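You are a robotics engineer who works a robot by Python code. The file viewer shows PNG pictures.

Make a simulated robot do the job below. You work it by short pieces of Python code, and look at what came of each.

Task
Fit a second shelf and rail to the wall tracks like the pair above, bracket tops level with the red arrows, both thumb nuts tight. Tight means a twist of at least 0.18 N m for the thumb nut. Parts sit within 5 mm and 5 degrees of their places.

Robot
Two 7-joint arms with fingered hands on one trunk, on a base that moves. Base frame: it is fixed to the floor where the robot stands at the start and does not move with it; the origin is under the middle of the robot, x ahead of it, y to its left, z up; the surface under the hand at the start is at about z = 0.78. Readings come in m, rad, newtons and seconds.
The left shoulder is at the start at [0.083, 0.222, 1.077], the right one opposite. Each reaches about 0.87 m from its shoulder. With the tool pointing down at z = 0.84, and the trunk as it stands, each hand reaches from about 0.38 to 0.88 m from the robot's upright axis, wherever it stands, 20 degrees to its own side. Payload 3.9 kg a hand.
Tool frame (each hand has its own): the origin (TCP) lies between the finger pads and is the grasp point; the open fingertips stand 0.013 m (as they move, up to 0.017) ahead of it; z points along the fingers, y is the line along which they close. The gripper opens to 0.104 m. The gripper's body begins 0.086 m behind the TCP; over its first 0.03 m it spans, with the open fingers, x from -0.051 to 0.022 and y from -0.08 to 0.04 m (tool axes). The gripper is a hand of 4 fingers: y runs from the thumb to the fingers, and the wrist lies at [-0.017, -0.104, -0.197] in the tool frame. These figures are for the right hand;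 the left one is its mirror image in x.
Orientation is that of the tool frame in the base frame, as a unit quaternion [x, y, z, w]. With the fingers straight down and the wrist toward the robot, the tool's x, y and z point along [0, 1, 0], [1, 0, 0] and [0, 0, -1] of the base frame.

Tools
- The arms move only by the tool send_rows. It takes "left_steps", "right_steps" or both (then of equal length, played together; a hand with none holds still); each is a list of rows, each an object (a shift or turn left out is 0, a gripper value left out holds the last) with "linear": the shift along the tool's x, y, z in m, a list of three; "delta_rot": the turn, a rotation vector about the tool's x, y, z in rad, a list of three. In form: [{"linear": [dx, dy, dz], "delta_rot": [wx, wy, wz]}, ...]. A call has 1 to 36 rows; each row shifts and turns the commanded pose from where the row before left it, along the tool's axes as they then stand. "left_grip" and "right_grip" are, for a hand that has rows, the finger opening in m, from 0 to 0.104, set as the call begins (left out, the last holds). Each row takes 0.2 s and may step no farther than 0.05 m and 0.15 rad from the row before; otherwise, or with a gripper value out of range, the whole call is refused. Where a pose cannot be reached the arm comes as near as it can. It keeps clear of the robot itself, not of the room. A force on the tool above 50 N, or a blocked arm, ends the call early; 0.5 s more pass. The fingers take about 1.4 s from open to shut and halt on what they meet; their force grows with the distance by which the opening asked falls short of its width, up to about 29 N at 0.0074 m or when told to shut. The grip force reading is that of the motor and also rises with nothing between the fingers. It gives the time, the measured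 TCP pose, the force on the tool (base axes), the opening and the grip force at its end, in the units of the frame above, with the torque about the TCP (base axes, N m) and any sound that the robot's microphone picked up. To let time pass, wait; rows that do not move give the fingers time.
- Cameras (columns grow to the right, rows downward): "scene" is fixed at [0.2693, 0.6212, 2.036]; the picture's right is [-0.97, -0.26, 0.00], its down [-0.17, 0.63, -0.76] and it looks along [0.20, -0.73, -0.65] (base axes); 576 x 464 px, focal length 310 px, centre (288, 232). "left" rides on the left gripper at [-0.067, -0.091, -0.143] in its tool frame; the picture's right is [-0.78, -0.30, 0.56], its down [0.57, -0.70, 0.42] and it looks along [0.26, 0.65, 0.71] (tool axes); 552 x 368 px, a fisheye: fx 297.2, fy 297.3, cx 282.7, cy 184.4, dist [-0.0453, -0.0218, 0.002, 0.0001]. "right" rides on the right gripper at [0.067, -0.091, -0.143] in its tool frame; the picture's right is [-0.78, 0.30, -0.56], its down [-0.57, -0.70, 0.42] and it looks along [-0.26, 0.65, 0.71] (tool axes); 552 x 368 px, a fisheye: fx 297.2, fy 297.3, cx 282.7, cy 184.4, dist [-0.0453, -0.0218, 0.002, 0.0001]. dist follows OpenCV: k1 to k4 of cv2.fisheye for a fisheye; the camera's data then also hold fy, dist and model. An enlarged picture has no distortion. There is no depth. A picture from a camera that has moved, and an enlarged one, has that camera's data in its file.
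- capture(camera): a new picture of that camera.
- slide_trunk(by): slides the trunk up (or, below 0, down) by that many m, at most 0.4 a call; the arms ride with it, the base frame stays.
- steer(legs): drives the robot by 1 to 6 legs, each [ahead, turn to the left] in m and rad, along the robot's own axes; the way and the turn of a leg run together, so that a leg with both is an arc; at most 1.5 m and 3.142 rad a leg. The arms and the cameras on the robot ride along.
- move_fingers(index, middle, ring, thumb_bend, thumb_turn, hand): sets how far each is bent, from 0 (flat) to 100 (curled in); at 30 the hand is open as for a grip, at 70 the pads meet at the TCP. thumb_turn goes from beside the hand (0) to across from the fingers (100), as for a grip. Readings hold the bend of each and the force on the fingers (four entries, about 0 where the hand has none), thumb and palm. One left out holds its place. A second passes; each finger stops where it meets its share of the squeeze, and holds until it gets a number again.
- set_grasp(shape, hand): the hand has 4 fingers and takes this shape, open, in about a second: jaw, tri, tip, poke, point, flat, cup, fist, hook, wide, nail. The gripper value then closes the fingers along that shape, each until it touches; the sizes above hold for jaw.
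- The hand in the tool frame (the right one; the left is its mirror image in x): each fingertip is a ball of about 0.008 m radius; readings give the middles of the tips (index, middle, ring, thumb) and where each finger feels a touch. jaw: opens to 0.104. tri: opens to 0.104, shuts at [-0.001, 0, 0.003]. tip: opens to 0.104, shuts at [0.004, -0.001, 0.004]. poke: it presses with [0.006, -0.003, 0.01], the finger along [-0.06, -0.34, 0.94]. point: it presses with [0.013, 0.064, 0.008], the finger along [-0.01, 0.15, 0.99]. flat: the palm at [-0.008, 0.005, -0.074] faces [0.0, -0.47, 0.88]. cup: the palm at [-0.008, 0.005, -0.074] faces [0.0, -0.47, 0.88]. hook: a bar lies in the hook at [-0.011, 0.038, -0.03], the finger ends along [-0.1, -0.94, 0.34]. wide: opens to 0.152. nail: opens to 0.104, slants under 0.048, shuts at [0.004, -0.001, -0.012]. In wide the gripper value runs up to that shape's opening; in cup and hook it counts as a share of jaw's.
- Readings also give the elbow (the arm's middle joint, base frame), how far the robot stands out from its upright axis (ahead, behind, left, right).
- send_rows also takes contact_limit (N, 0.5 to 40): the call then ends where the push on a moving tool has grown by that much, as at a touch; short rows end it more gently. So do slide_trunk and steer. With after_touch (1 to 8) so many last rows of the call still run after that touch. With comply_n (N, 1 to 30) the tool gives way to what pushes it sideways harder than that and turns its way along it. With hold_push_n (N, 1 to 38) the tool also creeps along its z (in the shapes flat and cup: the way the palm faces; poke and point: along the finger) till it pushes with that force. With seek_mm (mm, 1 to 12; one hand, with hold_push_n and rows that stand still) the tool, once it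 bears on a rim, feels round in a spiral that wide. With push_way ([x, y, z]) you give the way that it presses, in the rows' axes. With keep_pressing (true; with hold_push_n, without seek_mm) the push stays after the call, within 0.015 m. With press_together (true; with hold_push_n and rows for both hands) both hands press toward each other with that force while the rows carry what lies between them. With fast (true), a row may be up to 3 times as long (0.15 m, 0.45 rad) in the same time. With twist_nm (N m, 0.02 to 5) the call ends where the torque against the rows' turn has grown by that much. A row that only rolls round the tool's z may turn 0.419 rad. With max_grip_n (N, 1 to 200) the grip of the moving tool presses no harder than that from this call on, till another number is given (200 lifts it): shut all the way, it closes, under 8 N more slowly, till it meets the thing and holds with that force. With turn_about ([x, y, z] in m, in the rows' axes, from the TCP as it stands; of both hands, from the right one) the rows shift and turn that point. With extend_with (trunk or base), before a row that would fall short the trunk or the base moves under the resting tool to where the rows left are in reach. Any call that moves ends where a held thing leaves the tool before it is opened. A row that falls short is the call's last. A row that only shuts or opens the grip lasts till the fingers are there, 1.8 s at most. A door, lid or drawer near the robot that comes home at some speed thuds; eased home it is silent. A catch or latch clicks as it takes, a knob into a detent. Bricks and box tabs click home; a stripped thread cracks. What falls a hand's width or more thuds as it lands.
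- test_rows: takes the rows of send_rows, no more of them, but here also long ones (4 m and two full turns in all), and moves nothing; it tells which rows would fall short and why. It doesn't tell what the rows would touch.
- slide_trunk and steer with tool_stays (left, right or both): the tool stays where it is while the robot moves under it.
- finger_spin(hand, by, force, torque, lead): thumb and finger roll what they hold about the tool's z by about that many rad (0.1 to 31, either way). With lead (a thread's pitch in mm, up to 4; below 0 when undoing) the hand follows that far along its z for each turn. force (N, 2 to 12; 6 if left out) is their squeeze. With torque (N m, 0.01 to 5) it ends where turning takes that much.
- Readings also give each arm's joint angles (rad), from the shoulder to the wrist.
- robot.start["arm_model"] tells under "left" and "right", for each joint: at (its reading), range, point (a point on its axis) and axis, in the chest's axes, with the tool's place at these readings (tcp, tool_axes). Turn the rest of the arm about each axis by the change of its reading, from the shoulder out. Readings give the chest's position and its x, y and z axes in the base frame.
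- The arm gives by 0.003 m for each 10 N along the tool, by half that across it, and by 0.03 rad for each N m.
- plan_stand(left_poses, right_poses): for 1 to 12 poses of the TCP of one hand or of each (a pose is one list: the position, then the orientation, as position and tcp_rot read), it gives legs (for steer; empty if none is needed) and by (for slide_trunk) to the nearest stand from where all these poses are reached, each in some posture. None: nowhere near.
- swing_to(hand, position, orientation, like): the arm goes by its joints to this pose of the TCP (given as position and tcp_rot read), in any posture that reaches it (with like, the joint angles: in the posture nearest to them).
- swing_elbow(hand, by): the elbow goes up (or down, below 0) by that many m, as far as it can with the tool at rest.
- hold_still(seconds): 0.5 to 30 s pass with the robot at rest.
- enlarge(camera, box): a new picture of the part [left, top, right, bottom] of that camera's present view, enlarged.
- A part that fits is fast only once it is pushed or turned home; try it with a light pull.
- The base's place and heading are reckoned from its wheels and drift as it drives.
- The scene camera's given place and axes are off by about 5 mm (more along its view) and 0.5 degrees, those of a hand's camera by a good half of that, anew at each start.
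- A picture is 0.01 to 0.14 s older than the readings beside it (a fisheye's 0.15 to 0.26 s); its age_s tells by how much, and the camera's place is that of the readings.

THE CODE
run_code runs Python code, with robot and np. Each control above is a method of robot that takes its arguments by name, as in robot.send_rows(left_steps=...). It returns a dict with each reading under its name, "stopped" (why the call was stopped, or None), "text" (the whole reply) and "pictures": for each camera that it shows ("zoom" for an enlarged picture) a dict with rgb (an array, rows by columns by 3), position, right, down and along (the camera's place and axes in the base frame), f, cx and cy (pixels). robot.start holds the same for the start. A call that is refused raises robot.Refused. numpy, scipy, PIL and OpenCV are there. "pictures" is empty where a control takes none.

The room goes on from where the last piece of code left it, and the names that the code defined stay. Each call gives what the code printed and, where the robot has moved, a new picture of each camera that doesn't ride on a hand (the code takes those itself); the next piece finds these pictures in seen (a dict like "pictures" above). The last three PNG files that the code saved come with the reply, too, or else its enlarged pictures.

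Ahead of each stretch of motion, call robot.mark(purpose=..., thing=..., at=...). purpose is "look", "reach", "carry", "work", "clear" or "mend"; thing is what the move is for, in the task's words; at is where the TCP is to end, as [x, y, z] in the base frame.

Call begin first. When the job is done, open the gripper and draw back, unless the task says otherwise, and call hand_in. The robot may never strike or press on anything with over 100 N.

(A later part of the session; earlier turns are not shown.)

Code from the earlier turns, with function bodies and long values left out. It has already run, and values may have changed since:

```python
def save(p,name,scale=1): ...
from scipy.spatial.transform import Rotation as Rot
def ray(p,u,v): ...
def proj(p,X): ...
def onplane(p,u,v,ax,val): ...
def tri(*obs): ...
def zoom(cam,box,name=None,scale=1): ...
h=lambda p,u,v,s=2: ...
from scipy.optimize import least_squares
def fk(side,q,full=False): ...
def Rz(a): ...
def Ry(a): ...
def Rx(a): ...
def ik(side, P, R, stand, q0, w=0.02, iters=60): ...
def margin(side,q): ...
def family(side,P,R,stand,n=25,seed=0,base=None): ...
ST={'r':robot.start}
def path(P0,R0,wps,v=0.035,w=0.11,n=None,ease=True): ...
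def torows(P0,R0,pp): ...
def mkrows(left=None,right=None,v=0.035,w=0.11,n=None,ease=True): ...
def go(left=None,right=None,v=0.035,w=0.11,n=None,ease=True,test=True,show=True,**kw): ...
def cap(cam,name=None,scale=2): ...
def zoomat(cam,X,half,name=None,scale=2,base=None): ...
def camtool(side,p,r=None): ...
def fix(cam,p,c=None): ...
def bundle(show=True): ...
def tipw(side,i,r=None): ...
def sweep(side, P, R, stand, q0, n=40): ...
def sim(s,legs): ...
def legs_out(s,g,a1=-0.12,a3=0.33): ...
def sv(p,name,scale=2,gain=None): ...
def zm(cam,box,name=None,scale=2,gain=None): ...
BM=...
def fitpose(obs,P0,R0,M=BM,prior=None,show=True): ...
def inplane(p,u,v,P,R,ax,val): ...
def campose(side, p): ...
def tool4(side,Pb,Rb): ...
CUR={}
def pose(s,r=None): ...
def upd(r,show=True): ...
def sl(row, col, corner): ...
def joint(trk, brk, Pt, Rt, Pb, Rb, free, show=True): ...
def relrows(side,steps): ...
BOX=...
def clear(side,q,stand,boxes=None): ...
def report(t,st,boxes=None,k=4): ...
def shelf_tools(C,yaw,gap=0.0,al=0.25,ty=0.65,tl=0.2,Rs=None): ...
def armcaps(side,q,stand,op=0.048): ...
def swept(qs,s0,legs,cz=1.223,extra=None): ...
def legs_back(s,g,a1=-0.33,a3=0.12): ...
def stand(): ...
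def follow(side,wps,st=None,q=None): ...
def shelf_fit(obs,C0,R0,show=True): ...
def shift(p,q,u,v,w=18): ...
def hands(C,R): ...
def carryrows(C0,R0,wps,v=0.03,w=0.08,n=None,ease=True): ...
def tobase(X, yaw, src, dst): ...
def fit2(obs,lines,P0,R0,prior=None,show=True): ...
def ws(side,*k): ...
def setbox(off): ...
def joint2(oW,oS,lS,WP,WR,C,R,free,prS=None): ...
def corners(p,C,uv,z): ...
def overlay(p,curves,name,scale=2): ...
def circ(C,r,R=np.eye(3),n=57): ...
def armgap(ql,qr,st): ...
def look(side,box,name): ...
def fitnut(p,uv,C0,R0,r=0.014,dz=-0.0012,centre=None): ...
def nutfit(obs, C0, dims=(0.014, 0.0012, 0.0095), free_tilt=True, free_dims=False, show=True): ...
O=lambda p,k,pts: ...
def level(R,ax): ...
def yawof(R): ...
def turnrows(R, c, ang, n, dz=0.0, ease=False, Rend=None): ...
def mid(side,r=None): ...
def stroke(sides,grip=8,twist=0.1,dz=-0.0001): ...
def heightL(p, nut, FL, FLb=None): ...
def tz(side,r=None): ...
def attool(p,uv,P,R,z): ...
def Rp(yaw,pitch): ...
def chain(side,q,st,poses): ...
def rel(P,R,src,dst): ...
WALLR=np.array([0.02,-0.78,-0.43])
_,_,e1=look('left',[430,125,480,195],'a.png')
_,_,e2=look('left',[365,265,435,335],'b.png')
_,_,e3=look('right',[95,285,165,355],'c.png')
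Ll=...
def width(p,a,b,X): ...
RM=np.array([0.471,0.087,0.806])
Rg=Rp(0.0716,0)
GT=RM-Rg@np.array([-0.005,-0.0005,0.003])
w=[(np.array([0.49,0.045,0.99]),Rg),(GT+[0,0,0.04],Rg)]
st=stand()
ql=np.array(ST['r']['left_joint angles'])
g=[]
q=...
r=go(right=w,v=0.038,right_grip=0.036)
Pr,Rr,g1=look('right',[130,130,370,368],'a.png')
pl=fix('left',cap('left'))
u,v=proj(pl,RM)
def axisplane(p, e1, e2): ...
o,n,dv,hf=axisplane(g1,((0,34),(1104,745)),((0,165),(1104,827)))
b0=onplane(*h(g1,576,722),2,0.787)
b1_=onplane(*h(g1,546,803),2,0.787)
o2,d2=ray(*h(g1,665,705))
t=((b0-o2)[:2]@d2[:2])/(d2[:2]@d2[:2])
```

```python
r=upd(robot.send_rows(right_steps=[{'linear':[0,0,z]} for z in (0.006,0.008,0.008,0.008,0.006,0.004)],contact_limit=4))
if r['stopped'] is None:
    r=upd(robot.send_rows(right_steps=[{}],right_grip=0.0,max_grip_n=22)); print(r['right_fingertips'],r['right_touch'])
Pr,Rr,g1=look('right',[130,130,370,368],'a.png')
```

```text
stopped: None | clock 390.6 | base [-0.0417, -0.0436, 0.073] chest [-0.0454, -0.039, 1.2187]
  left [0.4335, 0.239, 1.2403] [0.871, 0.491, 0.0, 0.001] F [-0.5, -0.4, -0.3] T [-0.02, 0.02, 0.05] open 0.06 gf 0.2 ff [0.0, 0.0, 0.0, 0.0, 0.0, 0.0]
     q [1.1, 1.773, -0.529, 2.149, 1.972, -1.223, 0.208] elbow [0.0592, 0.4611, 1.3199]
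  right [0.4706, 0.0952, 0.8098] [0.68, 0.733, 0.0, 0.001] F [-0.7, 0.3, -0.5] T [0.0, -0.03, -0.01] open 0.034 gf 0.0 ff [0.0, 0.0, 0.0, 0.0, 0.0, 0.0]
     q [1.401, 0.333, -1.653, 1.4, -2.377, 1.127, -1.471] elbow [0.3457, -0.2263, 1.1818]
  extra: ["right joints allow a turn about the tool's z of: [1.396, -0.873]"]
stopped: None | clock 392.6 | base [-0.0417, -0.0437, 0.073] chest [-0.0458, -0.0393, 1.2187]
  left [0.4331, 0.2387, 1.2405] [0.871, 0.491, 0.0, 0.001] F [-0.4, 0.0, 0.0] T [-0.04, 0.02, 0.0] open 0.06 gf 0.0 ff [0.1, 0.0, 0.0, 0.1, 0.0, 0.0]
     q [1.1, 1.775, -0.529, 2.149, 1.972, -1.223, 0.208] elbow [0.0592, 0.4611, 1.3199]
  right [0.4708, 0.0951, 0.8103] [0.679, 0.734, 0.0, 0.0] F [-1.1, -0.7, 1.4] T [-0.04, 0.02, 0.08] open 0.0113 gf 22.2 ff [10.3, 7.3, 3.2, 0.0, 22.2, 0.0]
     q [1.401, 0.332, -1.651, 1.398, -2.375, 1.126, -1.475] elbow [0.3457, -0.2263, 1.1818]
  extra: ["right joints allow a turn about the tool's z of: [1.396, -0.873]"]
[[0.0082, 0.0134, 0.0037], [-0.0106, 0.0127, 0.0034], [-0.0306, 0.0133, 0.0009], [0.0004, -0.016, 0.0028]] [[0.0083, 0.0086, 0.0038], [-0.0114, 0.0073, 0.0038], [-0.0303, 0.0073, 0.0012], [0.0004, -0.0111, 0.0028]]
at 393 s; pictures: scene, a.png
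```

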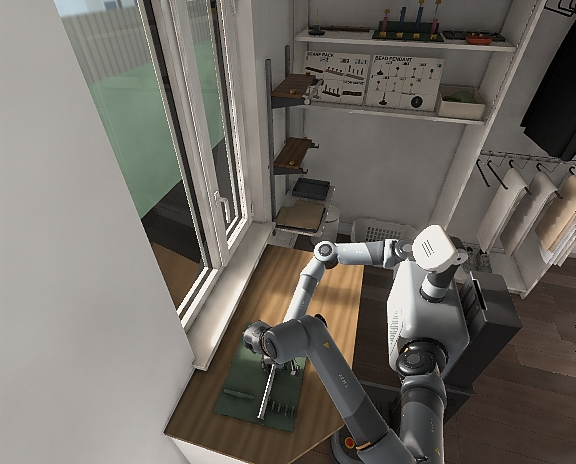

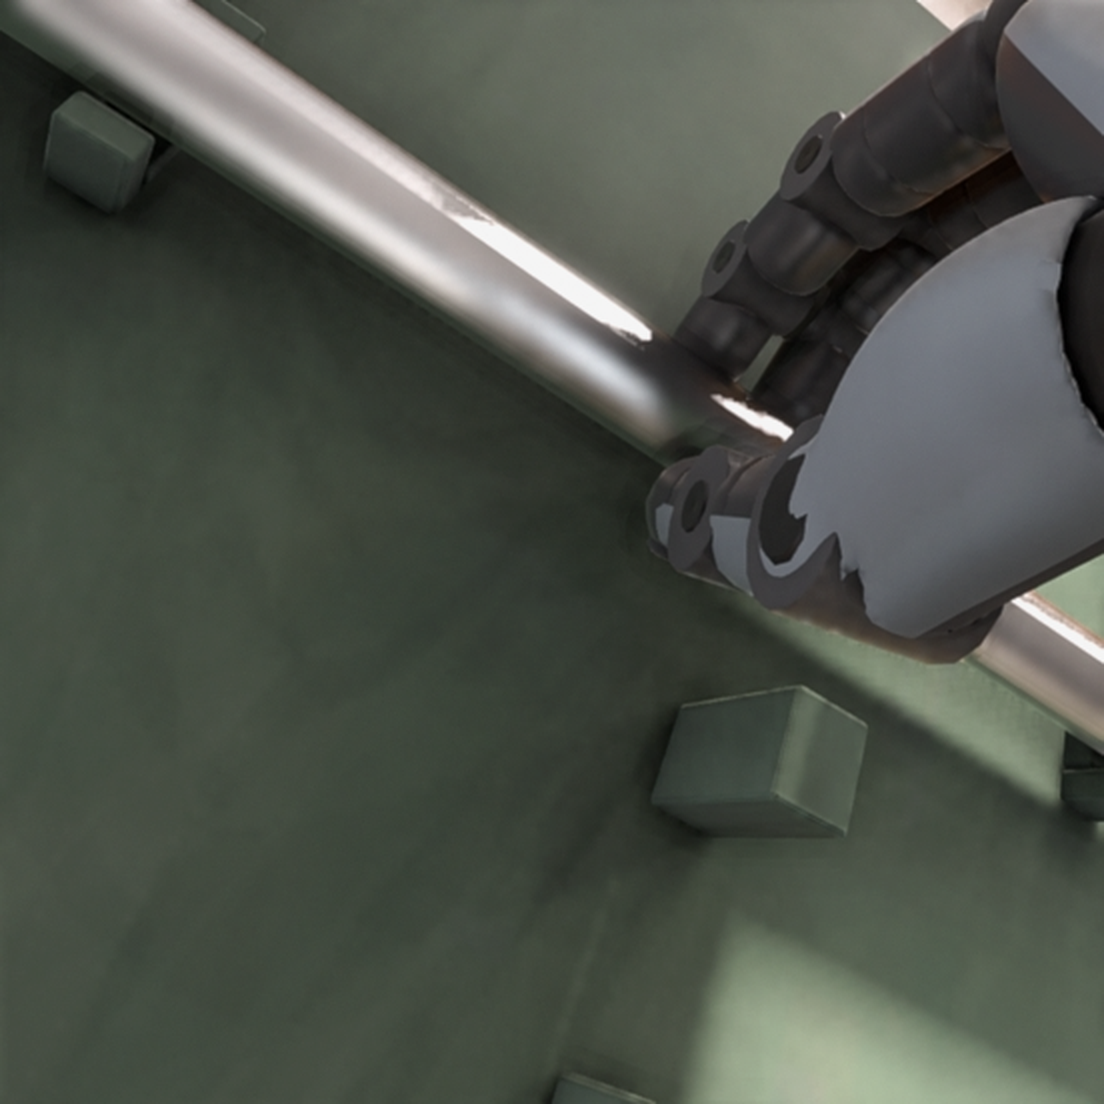

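```python
st=stand(); PR,RR=pose('right'); cRail=np.array([-0.008,-0.0015,0.003])
Rw=Rp(0.008,np.radians(35))
def railpts(P,R,n=11): return np.array([P+R@(cRail+[s,0,0]) for s in np.linspace(-0.188,0.188,n)])
ql=np.array(ST['r']['left_joint angles']); capsL=armcaps('left',ql,st,0.035)
def gapL(S): return min(np.linalg.norm(S[:,None]-np.linspace(a,b,8)[None],axis=2).min()-r_-0.0125 for a,b,r_ in capsL.values())
for X in ([0.52,-1.065,1.21],[0.535,-1.065,1.21]):
    PT,RT=rel(np.array(X)-Rw@cRail,Rw,(*WALLR,0),st)
    w=[(PR+[0,0,0.04],RR),(PR+[0.015,-0.02,0.13],Rp(0.13,np.radians(5))),(PT,RT)]
    q=np.array(ST['r']['right_joint angles']); g=[];g2_=[];mm=9
    for P,R in path(PR,RR,w,0.03,0.1):
        q,e,W=ik('right',P,R,st,q); g.append(gapL(railpts(P,R))); g2_.append(armgap(ql,q,st)[0]); mm=min(mm,margin('right',q).min())
    print(PT.round(3),q.round(2),round(mm,2),'rail-left hand',round(min(g),3),'arms',min(g2_),'ends',railpts(PT,RT)[[0,-1]].round(3).tolist())
    S=railpts(PT,RT); ex=(Rz(-st[2])@(S-[st[0],st[1],0]).T).T
    for a3 in (0.25,0.32):
        legs=legs_out(np.array(st[:3]),WALLR,a1=-0.08,a3=a3); print('  ',legs,swept({'left':ql,'right':q},st[:3],legs,cz=st[3],extra=ex)); s=np.array(st[:3]); print('     ',[ (s:=sim(s,[l])).round(2).tolist() for l in legs])
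```

```text
[ 0.529 -0.046  1.213] [ 1.82  1.43 -1.42  2.13 -2.19  0.69 -1.97] 0.38 rail-left hand 0.07 arms 0.121 ends [[0.626, -0.216, 1.21], [0.442, 0.112, 1.21]]
   [[-0.08, -1.6646], [0.5853, 0.0], [0.25, 1.1616]] [(0.052, ('right', 'elbow', 'closet')), (0.06, ('right', 'upper', 'closet')), (0.066, ('left', 'tips', 'shelf')), (0.068, ('left', 'tips', 'brL')), (0.068, ('left', 'tips', 'nutL'))]
      [[-0.09, 0.01, -1.59], [-0.11, -0.58, -1.59], [0.02, -0.78, -0.43]]
   [[-0.08, -1.7213], [0.5288, 0.0], [0.32, 1.2183]] [(0.052, ('right', 'elbow', 'closet')), (0.06, ('right', 'upper', 'closet')), (0.068, ('left', 'tips', 'shelf')), (0.069, ('left', 'tips', 'brL')), (0.072, ('left', 'tips', 'nutL'))]
      [[-0.09, 0.01, -1.65], [-0.13, -0.52, -1.65], [0.02, -0.78, -0.43]]
[ 0.543 -0.038  1.213] [ 1.81  1.39 -1.42  2.07 -2.2   0.68 -1.98] 0.43 rail-left hand 0.064 arms 0.121 ends [[0.639, -0.209, 1.21], [0.455, 0.119, 1.21]]
   [[-0.08, -1.6646], [0.5853, 0.0], [0.25, 1.1616]] [(0.054, ('right', 'elbow', 'closet')), (0.062, ('load', '', 'brR')), (0.062, ('right', 'upper', 'closet')), (0.064, ('load', '', 'brL')), (0.066, ('left', 'tips', 'shelf'))]
      [[-0.09, 0.01, -1.59], [-0.11, -0.58, -1.59], [0.02, -0.78, -0.43]]
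   [[-0.08, -1.7213], [0.5288, 0.0], [0.32, 1.2183]] [(0.054, ('right', 'elbow', 'closet')), (0.062, ('load', '', 'brR')), (0.062, ('right', 'upper', 'closet')), (0.064, ('load', '', 'brL')), (0.068, ('left', 'tips', 'shelf'))]
      [[-0.09, 0.01, -1.65], [-0.13, -0.52, -1.65], [0.02, -0.78, -0.43]]
at 393 s; pictures: none, as the robot has not moved
```

```python
robot.mark(purpose='carry',thing='rail',at=[0.594,-1.06,1.15])
r=go(right=w,v=0.034)
print(r['right_touch'])
ok=r['stopped'] is None and r['right_opening']>0.006 and r['right_finger forces'][4]>8 and min(r['right_finger forces'][:2])>1
Pr,Rr,g1=look('right',[0,60,330,368],'a.png')
pl=fix('left',cap('left','b.png'))
print(ok)
```

```text
stopped: None | clock 396.3 | base [-0.0417, -0.0437, 0.073] chest [-0.0451, -0.0392, 1.2187]
  left [0.4337, 0.2388, 1.2403] [0.871, 0.491, 0.0, 0.001] F [0.7, 0.2, -0.5] T [0.02, -0.01, 0.02] open 0.06 gf 0.0 ff [0.1, 0.1, 0.0, 0.0, 0.0, 0.0]
     q [1.1, 1.775, -0.529, 2.149, 1.974, -1.223, 0.208] elbow [0.0592, 0.4611, 1.3199]
  right [0.5421, -0.0391, 1.2115] [0.484, 0.822, 0.259, 0.153] F [0.0, -1.3, -2.6] T [0.01, -0.01, 0.03] open 0.0108 gf 21.9 ff [10.9, 6.7, 2.2, 0.0, 20.3, 0.0]
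     q [1.799, 1.396, -1.415, 2.075, -2.197, 0.674, -1.991] elbow [0.229, -0.4587, 1.3563]
  extra: ["right joints allow a turn about the tool's z of: [5.76, -0.175]"]
[[0.0086, 0.0084, 0.0037], [-0.0105, 0.0086, 0.0042], [-0.0299, 0.005, 0.0025], [0.0001, -0.0101, 0.004]]
True
at 396 s; pictures: scene, a.png, b.png
```

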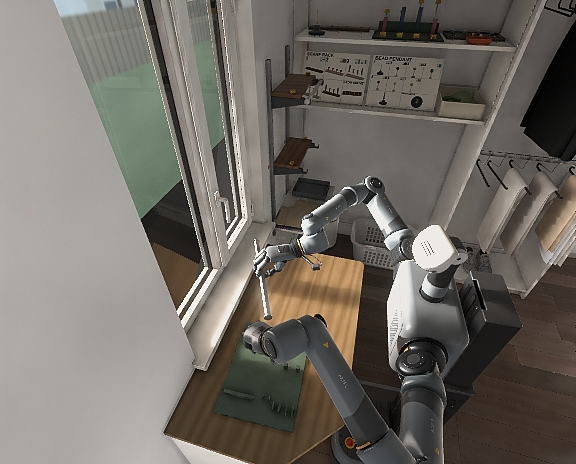

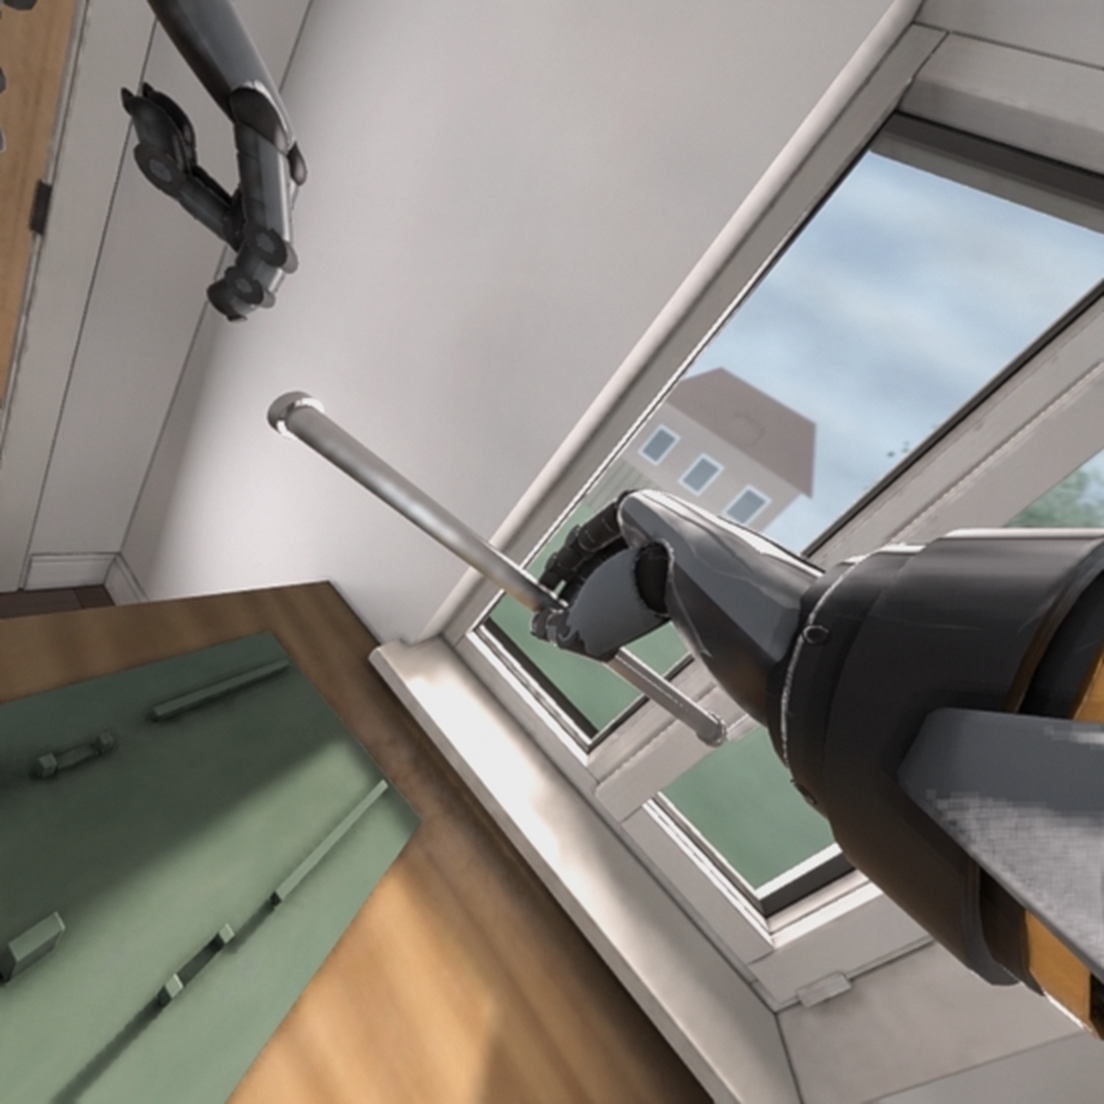

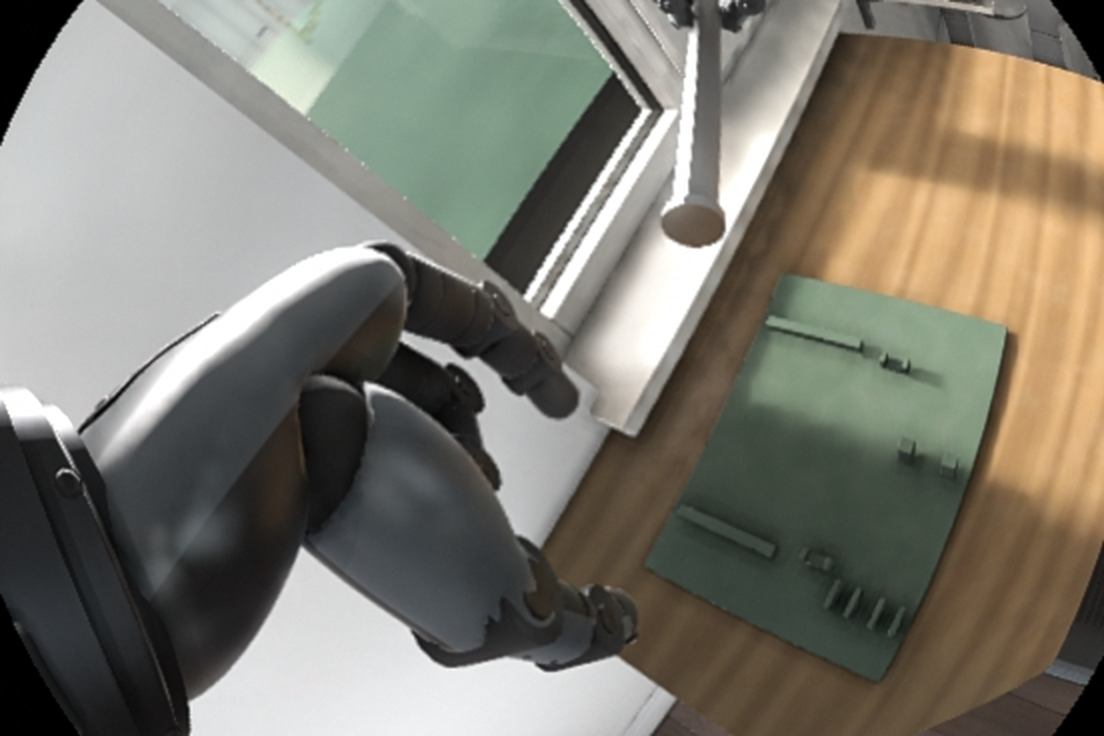

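```python
X=tri(h(g1,296,415),h(pl,694,222))[0]; print('left cap in tool',(Rr.T@(X-Pr)).round(4))
st=stand(); qs={s:np.array(ST['r'][s+'_joint angles']) for s in ('left','right')}
S=railpts(Pr,Rr); ex=(Rz(-st[2])@(S-[st[0],st[1],0]).T).T
legs=legs_out(np.array(st[:3]),WALLR,a1=-0.06,a3=0.27); sw=swept(qs,st[:3],legs,cz=st[3],extra=ex); print(legs,sw)
if sw[0][0]>0.04 and abs((Rr.T@(X-Pr))[1])<0.025 and abs((Rr.T@(X-Pr))[2])<0.025:
    r=upd(robot.steer(legs=legs)); print(r['right_touch'])
    pl=fix('left',cap('left','a.png')); pr=fix('right',cap('right','b.png'))
```

```text
left cap in tool [0.1813 0.0131 0.0017]
[[-0.06, -1.7006], [0.5567, 0.0], [0.27, 1.1976]] [(0.053, ('right', 'elbow', 'closet')), (0.06, ('right', 'upper', 'closet')), (0.061, ('load', '', 'brL')), (0.061, ('load', '', 'brR')), (0.066, ('left', 'tips', 'shelf'))]
stopped: None | clock 407.1 | base [0.0236, -0.7856, -0.428] chest [0.024, -0.7809, 1.2204]
  left [0.576, -0.7616, 1.2406] [0.965, 0.264, -0.001, 0.001] F [-0.3, -0.4, 0.3] T [0.0, 0.01, 0.01] open 0.06 gf 0.0 ff [0.0, 0.1, 0.1, 0.0, 0.1, 0.0]
     q [1.098, 1.775, -0.527, 2.149, 1.976, -1.223, 0.206] elbow [0.3504, -0.3882, 1.3184]
  right [0.5402, -1.0586, 1.2122] [0.67, 0.679, 0.214, 0.211] F [-0.2, 0.1, -1.7] T [0.02, 0.04, -0.03] open 0.0101 gf 21.5 ff [10.1, 7.4, 2.1, 0.0, 19.8, 0.1]
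     q [1.798, 1.396, -1.412, 2.075, -2.197, 0.677, -1.991] elbow [0.0654, -1.2797, 1.3507]
[[0.0084, 0.0092, 0.0048], [-0.0106, 0.0084, 0.0042], [-0.0292, 0.0059, 0.0025], [0.0003, -0.0092, 0.0038]]
at 407 s; pictures: scene, a.png, b.png
```

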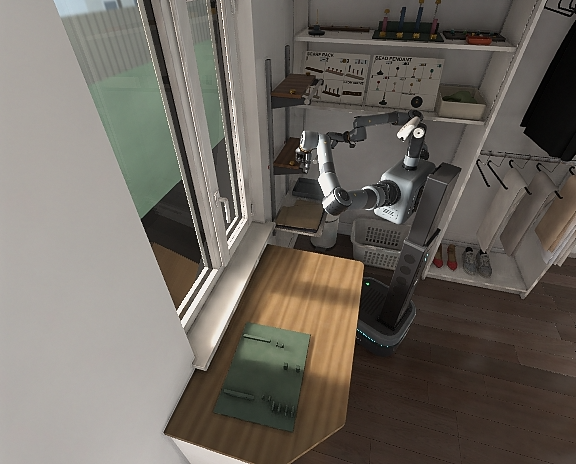

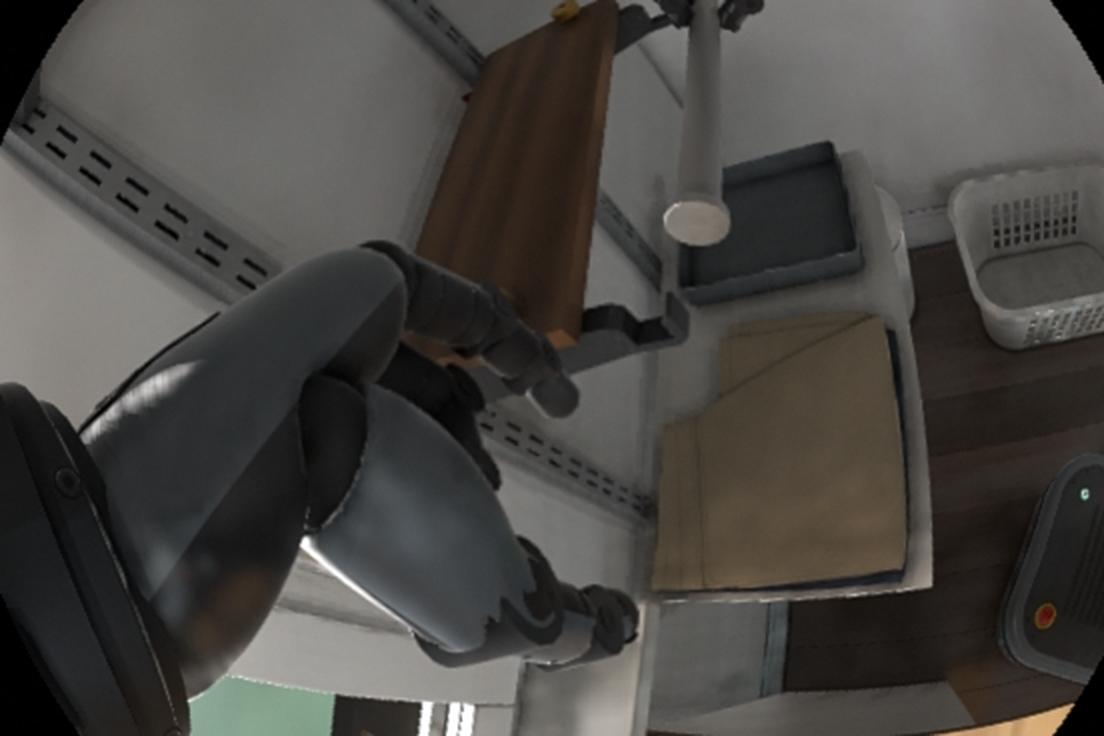

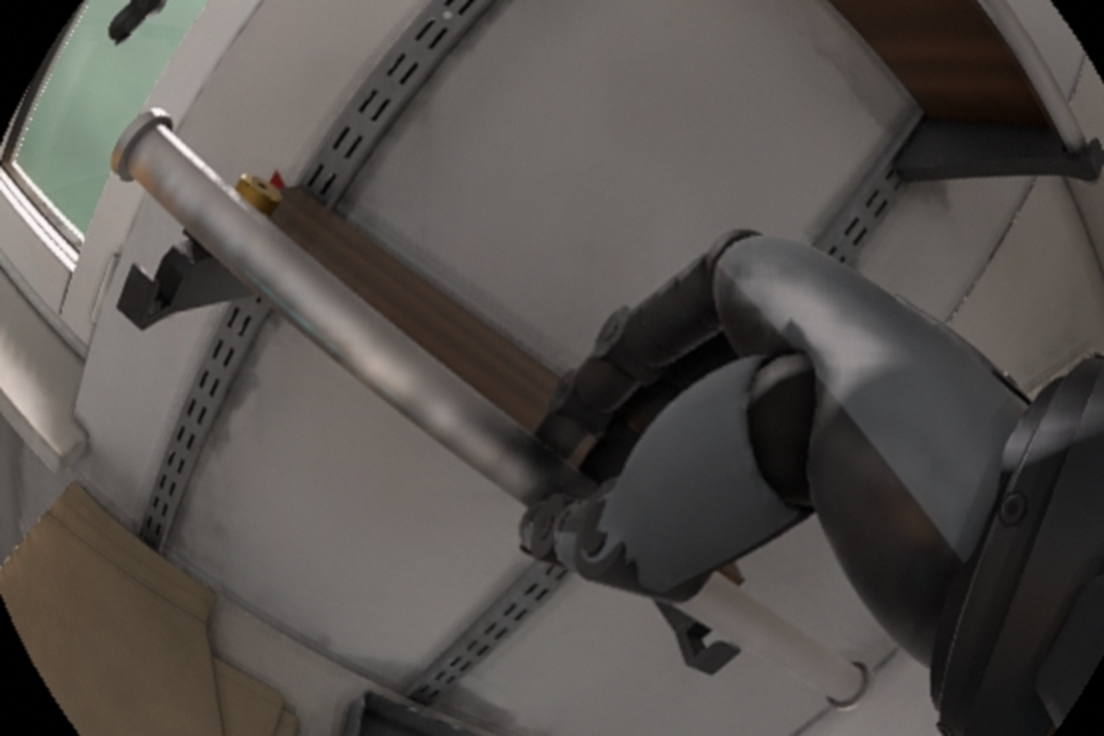

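```python
Pr,Rr,k1=look('right',[40,45,160,175],'a.png')
_,_,k2=look('right',[320,265,440,368],'b.png')
Pl,Rl,k3=look('left',[270,85,380,195],'c.png')
print(BM)
```

```text
{'topN': [0, 0.008, 0], 'topF': [0, -0.008, 0], 'botN': [0, 0.008, -0.064], 'seamN': [-0.168, 0.008, 0], 'seamF': [-0.168, -0.008, 0], 'seamNb': [-0.168, 0.008, -0.0295], 'stud': [-0.1095, 0, 0.025], 'tipN': [-0.203, 0.008, -0.001], 'tipF': [-0.203, -0.008, -0.001], 'botN2': [-0.0115, 0.008, -0.064], 'crB': [-0.196, 0.008, -0.0295], 'crA': [-0.174, 0.008, -0.0295]}
at 407 s; pictures: a.png, b.png, c.png
```

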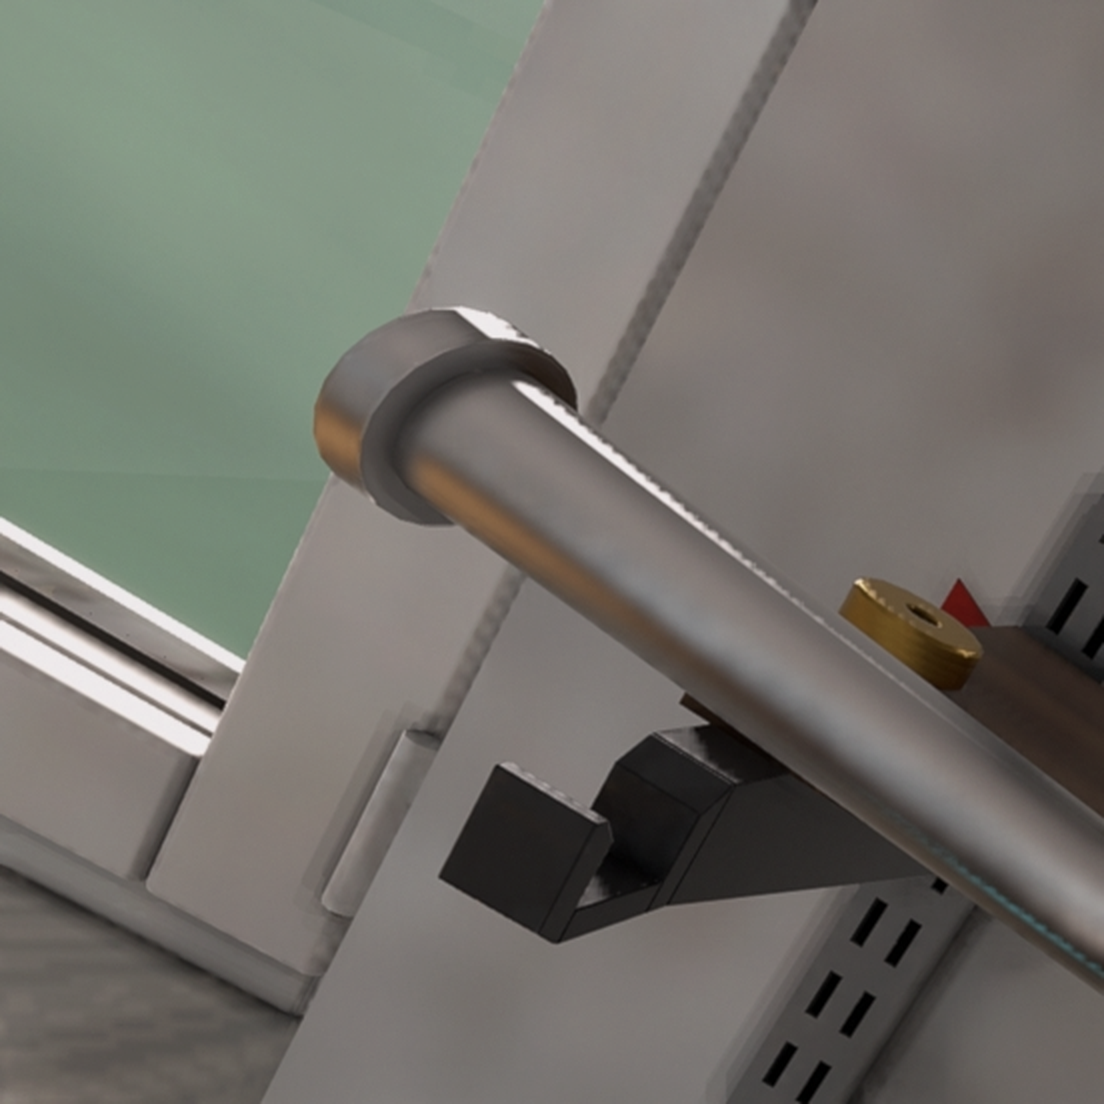

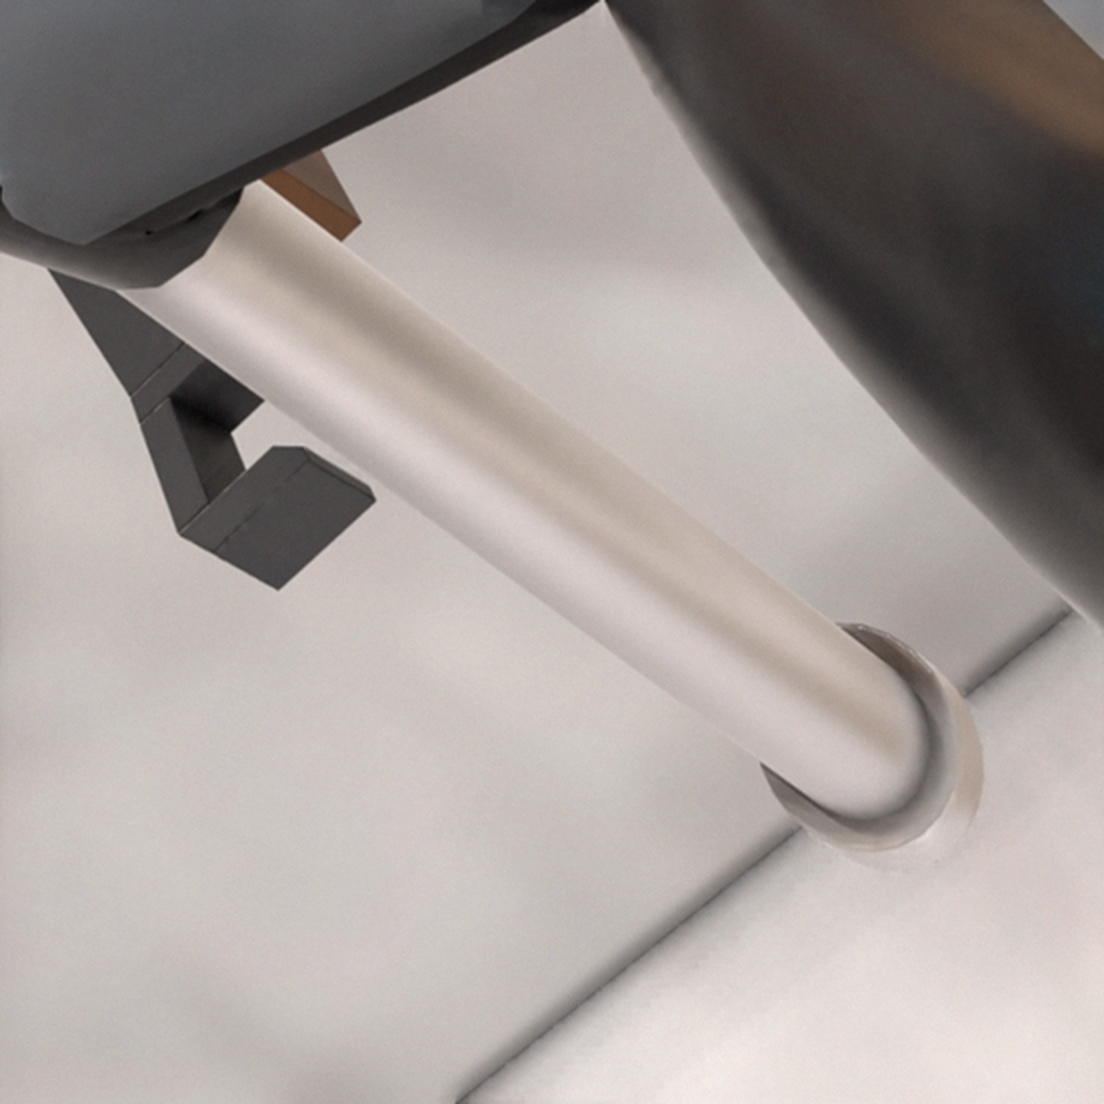

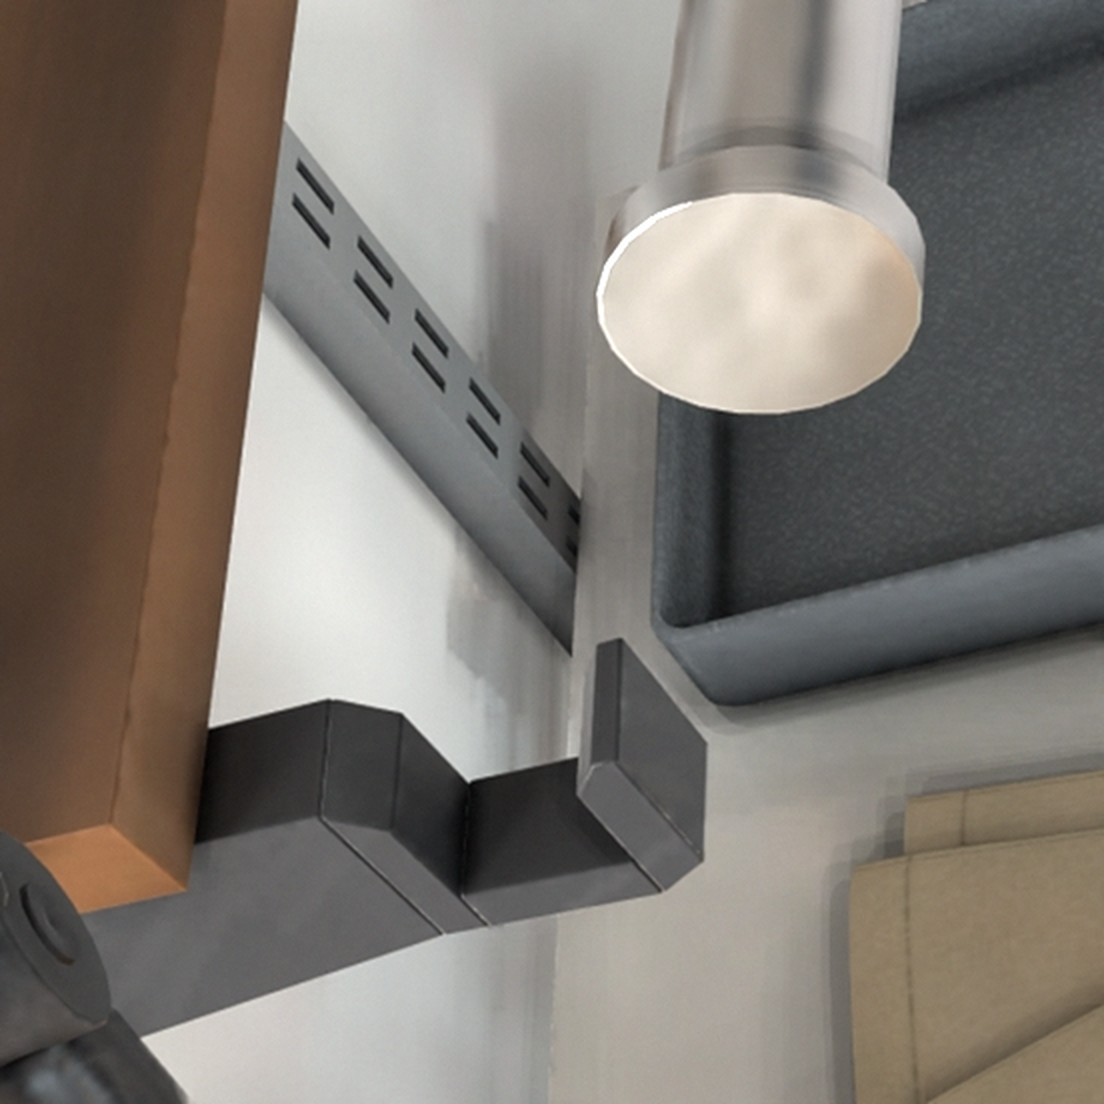

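```python
_,_,k4=look('left',[280,0,390,30],'a.png')
```

```text
at 407 s; pictures: a.png
```

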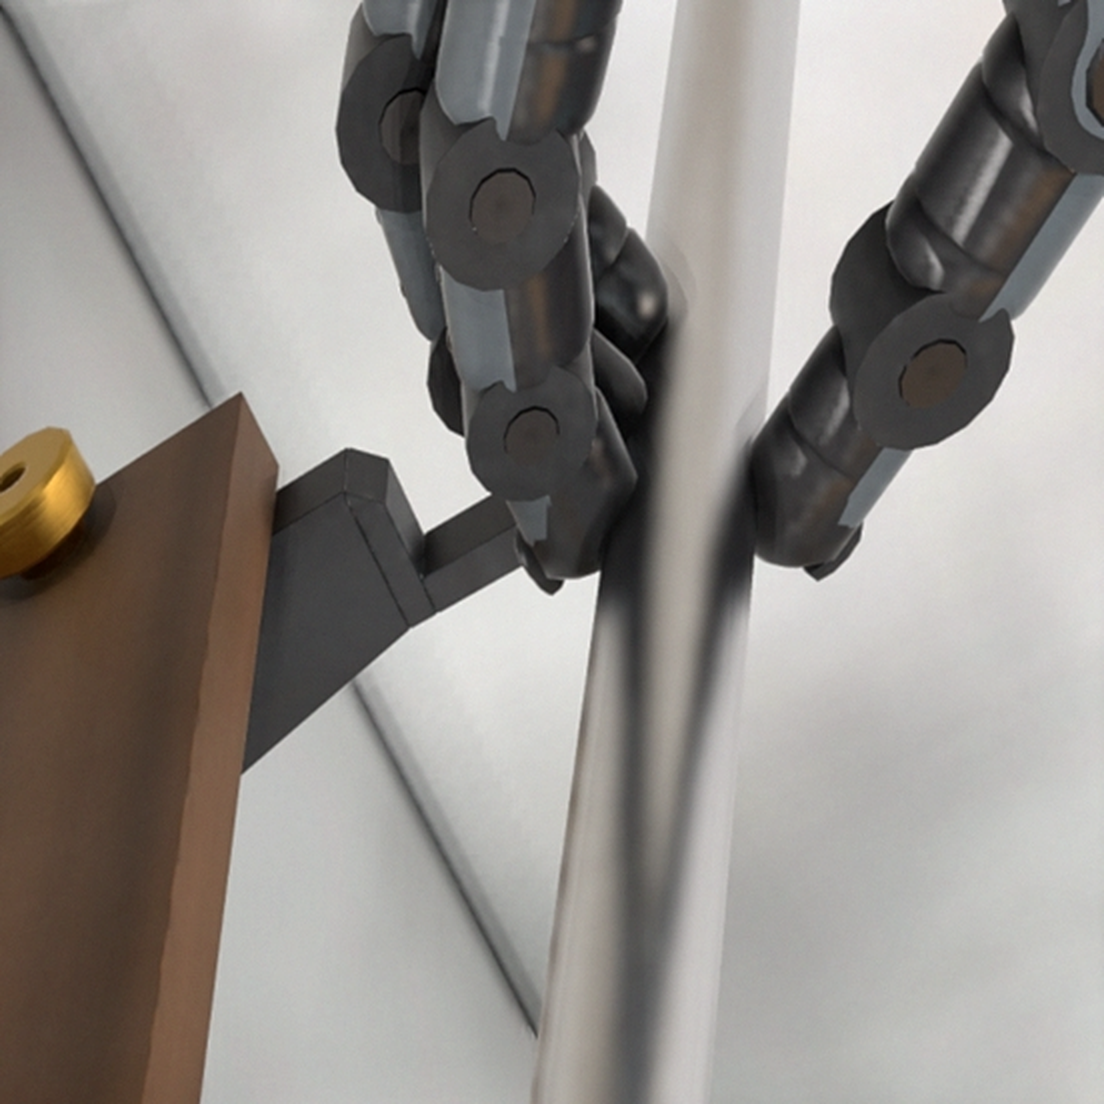

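```python
Lb=lambda x,y,z:[x,0.17+y,z]; Rb_=lambda x,y,z:[x,-0.17+y,z]
W0=np.array([0.778,-1.06,1.1595]); prw=[0.03,0.03,0.01,0.004,0.004,0.04]
oL=[(*h(k3,323,818),Lb(-.168,.008,0)),(*h(k3,328,699),Lb(-.168,-.008,0)),(*h(k3,444,934),Lb(-.168,.008,-.0295)),(*h(k3,490,924),Lb(-.174,.008,-.0295)),(*h(k3,664,891),Lb(-.196,.008,-.0295)),(*h(k3,614,761),Lb(-.203,.008,-.001)),(*h(k3,621,638),Lb(-.203,-.008,-.001)),
    (*h(k4,347,491),Rb_(-.168,.008,0)),(*h(k4,350,449),Rb_(-.168,-.008,0)),(*h(k4,409,628),Rb_(-.168,.008,-.0295)),(*h(k4,437,611),Rb_(-.174,.008,-.0295))]
WL=fit2(oL,[],W0,np.eye(3),prw)
oR=[(*h(k1,501,765),Lb(-.203,.008,-.001)),(*h(k1,598,823),Lb(-.203,-.008,-.001)),(*h(k1,558,942),Lb(-.196,-.008,-.0295)),(*h(k1,732,785),Lb(-.168,-.008,0)),(*h(k1,654,733),Lb(-.168,.008,0)),(*h(k1,667,905),Lb(-.168,-.008,-.0295)),
    (*h(k2,304,447),Rb_(-.203,.008,-.001)),(*h(k2,376,499),Rb_(-.203,-.008,-.001)),(*h(k2,180,531),Rb_(-.196,.008,-.0295)),(*h(k2,132,399),Rb_(-.168,.008,-.0295)),(*h(k2,140,423),Rb_(-.174,.008,-.0295))]
WR=fit2(oR,[],W0,np.eye(3),prw)
def wray(W,p,u,v): o,d=ray(*h(p,u,v)); return W[1].T@(o-W[0]),W[1].T@d
def railfit(pts,planes,x0,L=0.365):
    def ends(x):
        a=np.array([x[3],1,x[4]]); a/=np.linalg.norm(a); return x[:3],a
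    def res(x):
        C,a=ends(x); out=[]
        for (o,d),s in pts:
            e=C+a*(np.sign(s)*x[5]/2+(s-np.sign(s)))-o; out.append((e-(e@d)*d)/0.0005)
        for (o,n),ss in planes: out.append([(C+a*s-o)@n/0.0005 for s in ss])
        out.append([(x[5]-L)/0.002]); return np.concatenate(out)
    s=least_squares(res,np.r_[x0,0,0,L],x_scale=0.001); C,a=ends(s.x)
    print('res',(s.fun*0.5).round(1),'L',s.x[5].round(4),'\n centre',C.round(4),'axis',a.round(4),'at brackets',(C+a*(0.17-C[1])/a[1]).round(4),(C+a*(-0.17-C[1])/a[1]).round(4)); return C,a
def wplane(W,p,e1,e2): o,n,_,_=axisplane(p,e1,e2); return W[1].T@(o-W[0]),W[1].T@n
C,ax=railfit([(wray(WL,k3,759,303),1.005),(wray(WR,k1,469,430),1),(wray(WR,k2,856,737),-1)],[(wplane(WL,k4,((676,0),(533,1104)),((799,0),(709,1104))),(0.08,-0.08))],[-0.24,0,0.05])
```

```text
res mm [0.3 0.5 0.2 0.4 0.3 0.3 0.7 0.5 0.6 0.4 0.5] [] sd [0.0005 0.0011 0.001  0.0025 0.0035 0.0015] 
  -> [ 0.7953 -1.0474  1.1606] [-0.009  -0.0016  0.0275]
res mm [0.9 0.5 0.5 0.6 0.4 0.4 1.3 0.9 0.8 0.9 0.5] [] sd [0.0004 0.0004 0.0007 0.003  0.0034 0.0052] 
  -> [ 0.7952 -1.0479  1.1603] [-0.0074 -0.0022  0.0224]
res [-0.2  0.2 -0.2  0.3 -0.3  0.3  0.2  0.1  0.1 -0.1 -0.3  0.4] L 0.3667 
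 centre [-0.2517 -0.01    0.0471] axis [0.0473 0.9974 0.054 ] at brackets [-0.2432  0.17    0.0569] [-0.2593 -0.17    0.0385]
at 407 s; pictures: none, as the robot has not moved
```

```python
def railmove(W,P,R,C,ax,Cgoal):
    Cw=W[0]+W[1]@C; aw=W[1]@ax; Q=Rot.from_rotvec(np.cross(aw,W[1][:,1])).as_matrix()
    return W[0]+W[1]@np.array(Cgoal)+Q@(P-Cw),Q@R
Pg,Rg2=railmove(WR,Pr,Rr,C,ax,[-0.185,0,0.017]); print(Pg.round(4),Rot.from_matrix(Rg2).as_quat().round(3))
cRail=Rr.T@(WR[0]+WR[1]@C-Pr); print('rail centre in tool',cRail.round(4))
CUR['right']=(Pr,Rr)
setbox(np.array([0.02,0.036,0]))
w=[(0.45*Pr+0.55*Pg+[0,0,0.007],Rg2),(Pg,Rg2)]
q,ww=follow('right',w); print(q.round(2),clear('right',q,stand(),{k:v for k,v in BOX.items() if k not in('shelf',)}))
robot.mark(purpose='carry',thing='rail',at=(Pg-[0,0,0.03]).round(3).tolist())
r=go(right=w,v=0.014)
Pr,Rr,k1=look('right',[30,40,150,160],'a.png')
_,_,k2=look('right',[320,265,440,368],'b.png')
Pl,Rl,k3=look('left',[270,95,370,195],'c.png')
```

```text
[ 0.6065 -1.0472  1.1802] [0.648 0.699 0.2   0.225]
rail centre in tool [-0.0047  0.0008  0.0049]
[ 1.75  1.15 -1.45  1.85 -2.32  0.63 -2.01] [(0.047, 'elbow', 'closet'), (0.053, 'upper', 'closet'), (0.066, 'fore', 'closet')]
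stopped: None | clock 409.1 | base [0.0236, -0.7856, -0.428] chest [0.0237, -0.781, 1.2204]
  left [0.5758, -0.7617, 1.2407] [0.964, 0.264, 0.001, 0.001] F [0.2, -0.6, 0.3] T [0.02, -0.04, 0.0] open 0.06 gf 0.1 ff [0.0, 0.0, 0.0, 0.0, 0.0, 0.0]
     q [1.098, 1.775, -0.527, 2.149, 1.974, -1.223, 0.206] elbow [0.3504, -0.3882, 1.3184]
  right [0.6044, -1.0464, 1.1823] [0.648, 0.699, 0.202, 0.225] F [-0.5, -0.1, -0.5] T [-0.01, -0.06, 0.01] open 0.0092 gf 22.1 ff [9.7, 7.5, 2.1, 0.1, 19.6, 0.1]
     q [1.74, 1.171, -1.435, 1.862, -2.302, 0.623, -2.025] elbow [0.1288, -1.2646, 1.3401]
  extra: ["right joints allow a turn about the tool's z of: [6.283, -0.175]"]
at 409 s; pictures: scene, a.png, b.png, c.png
```

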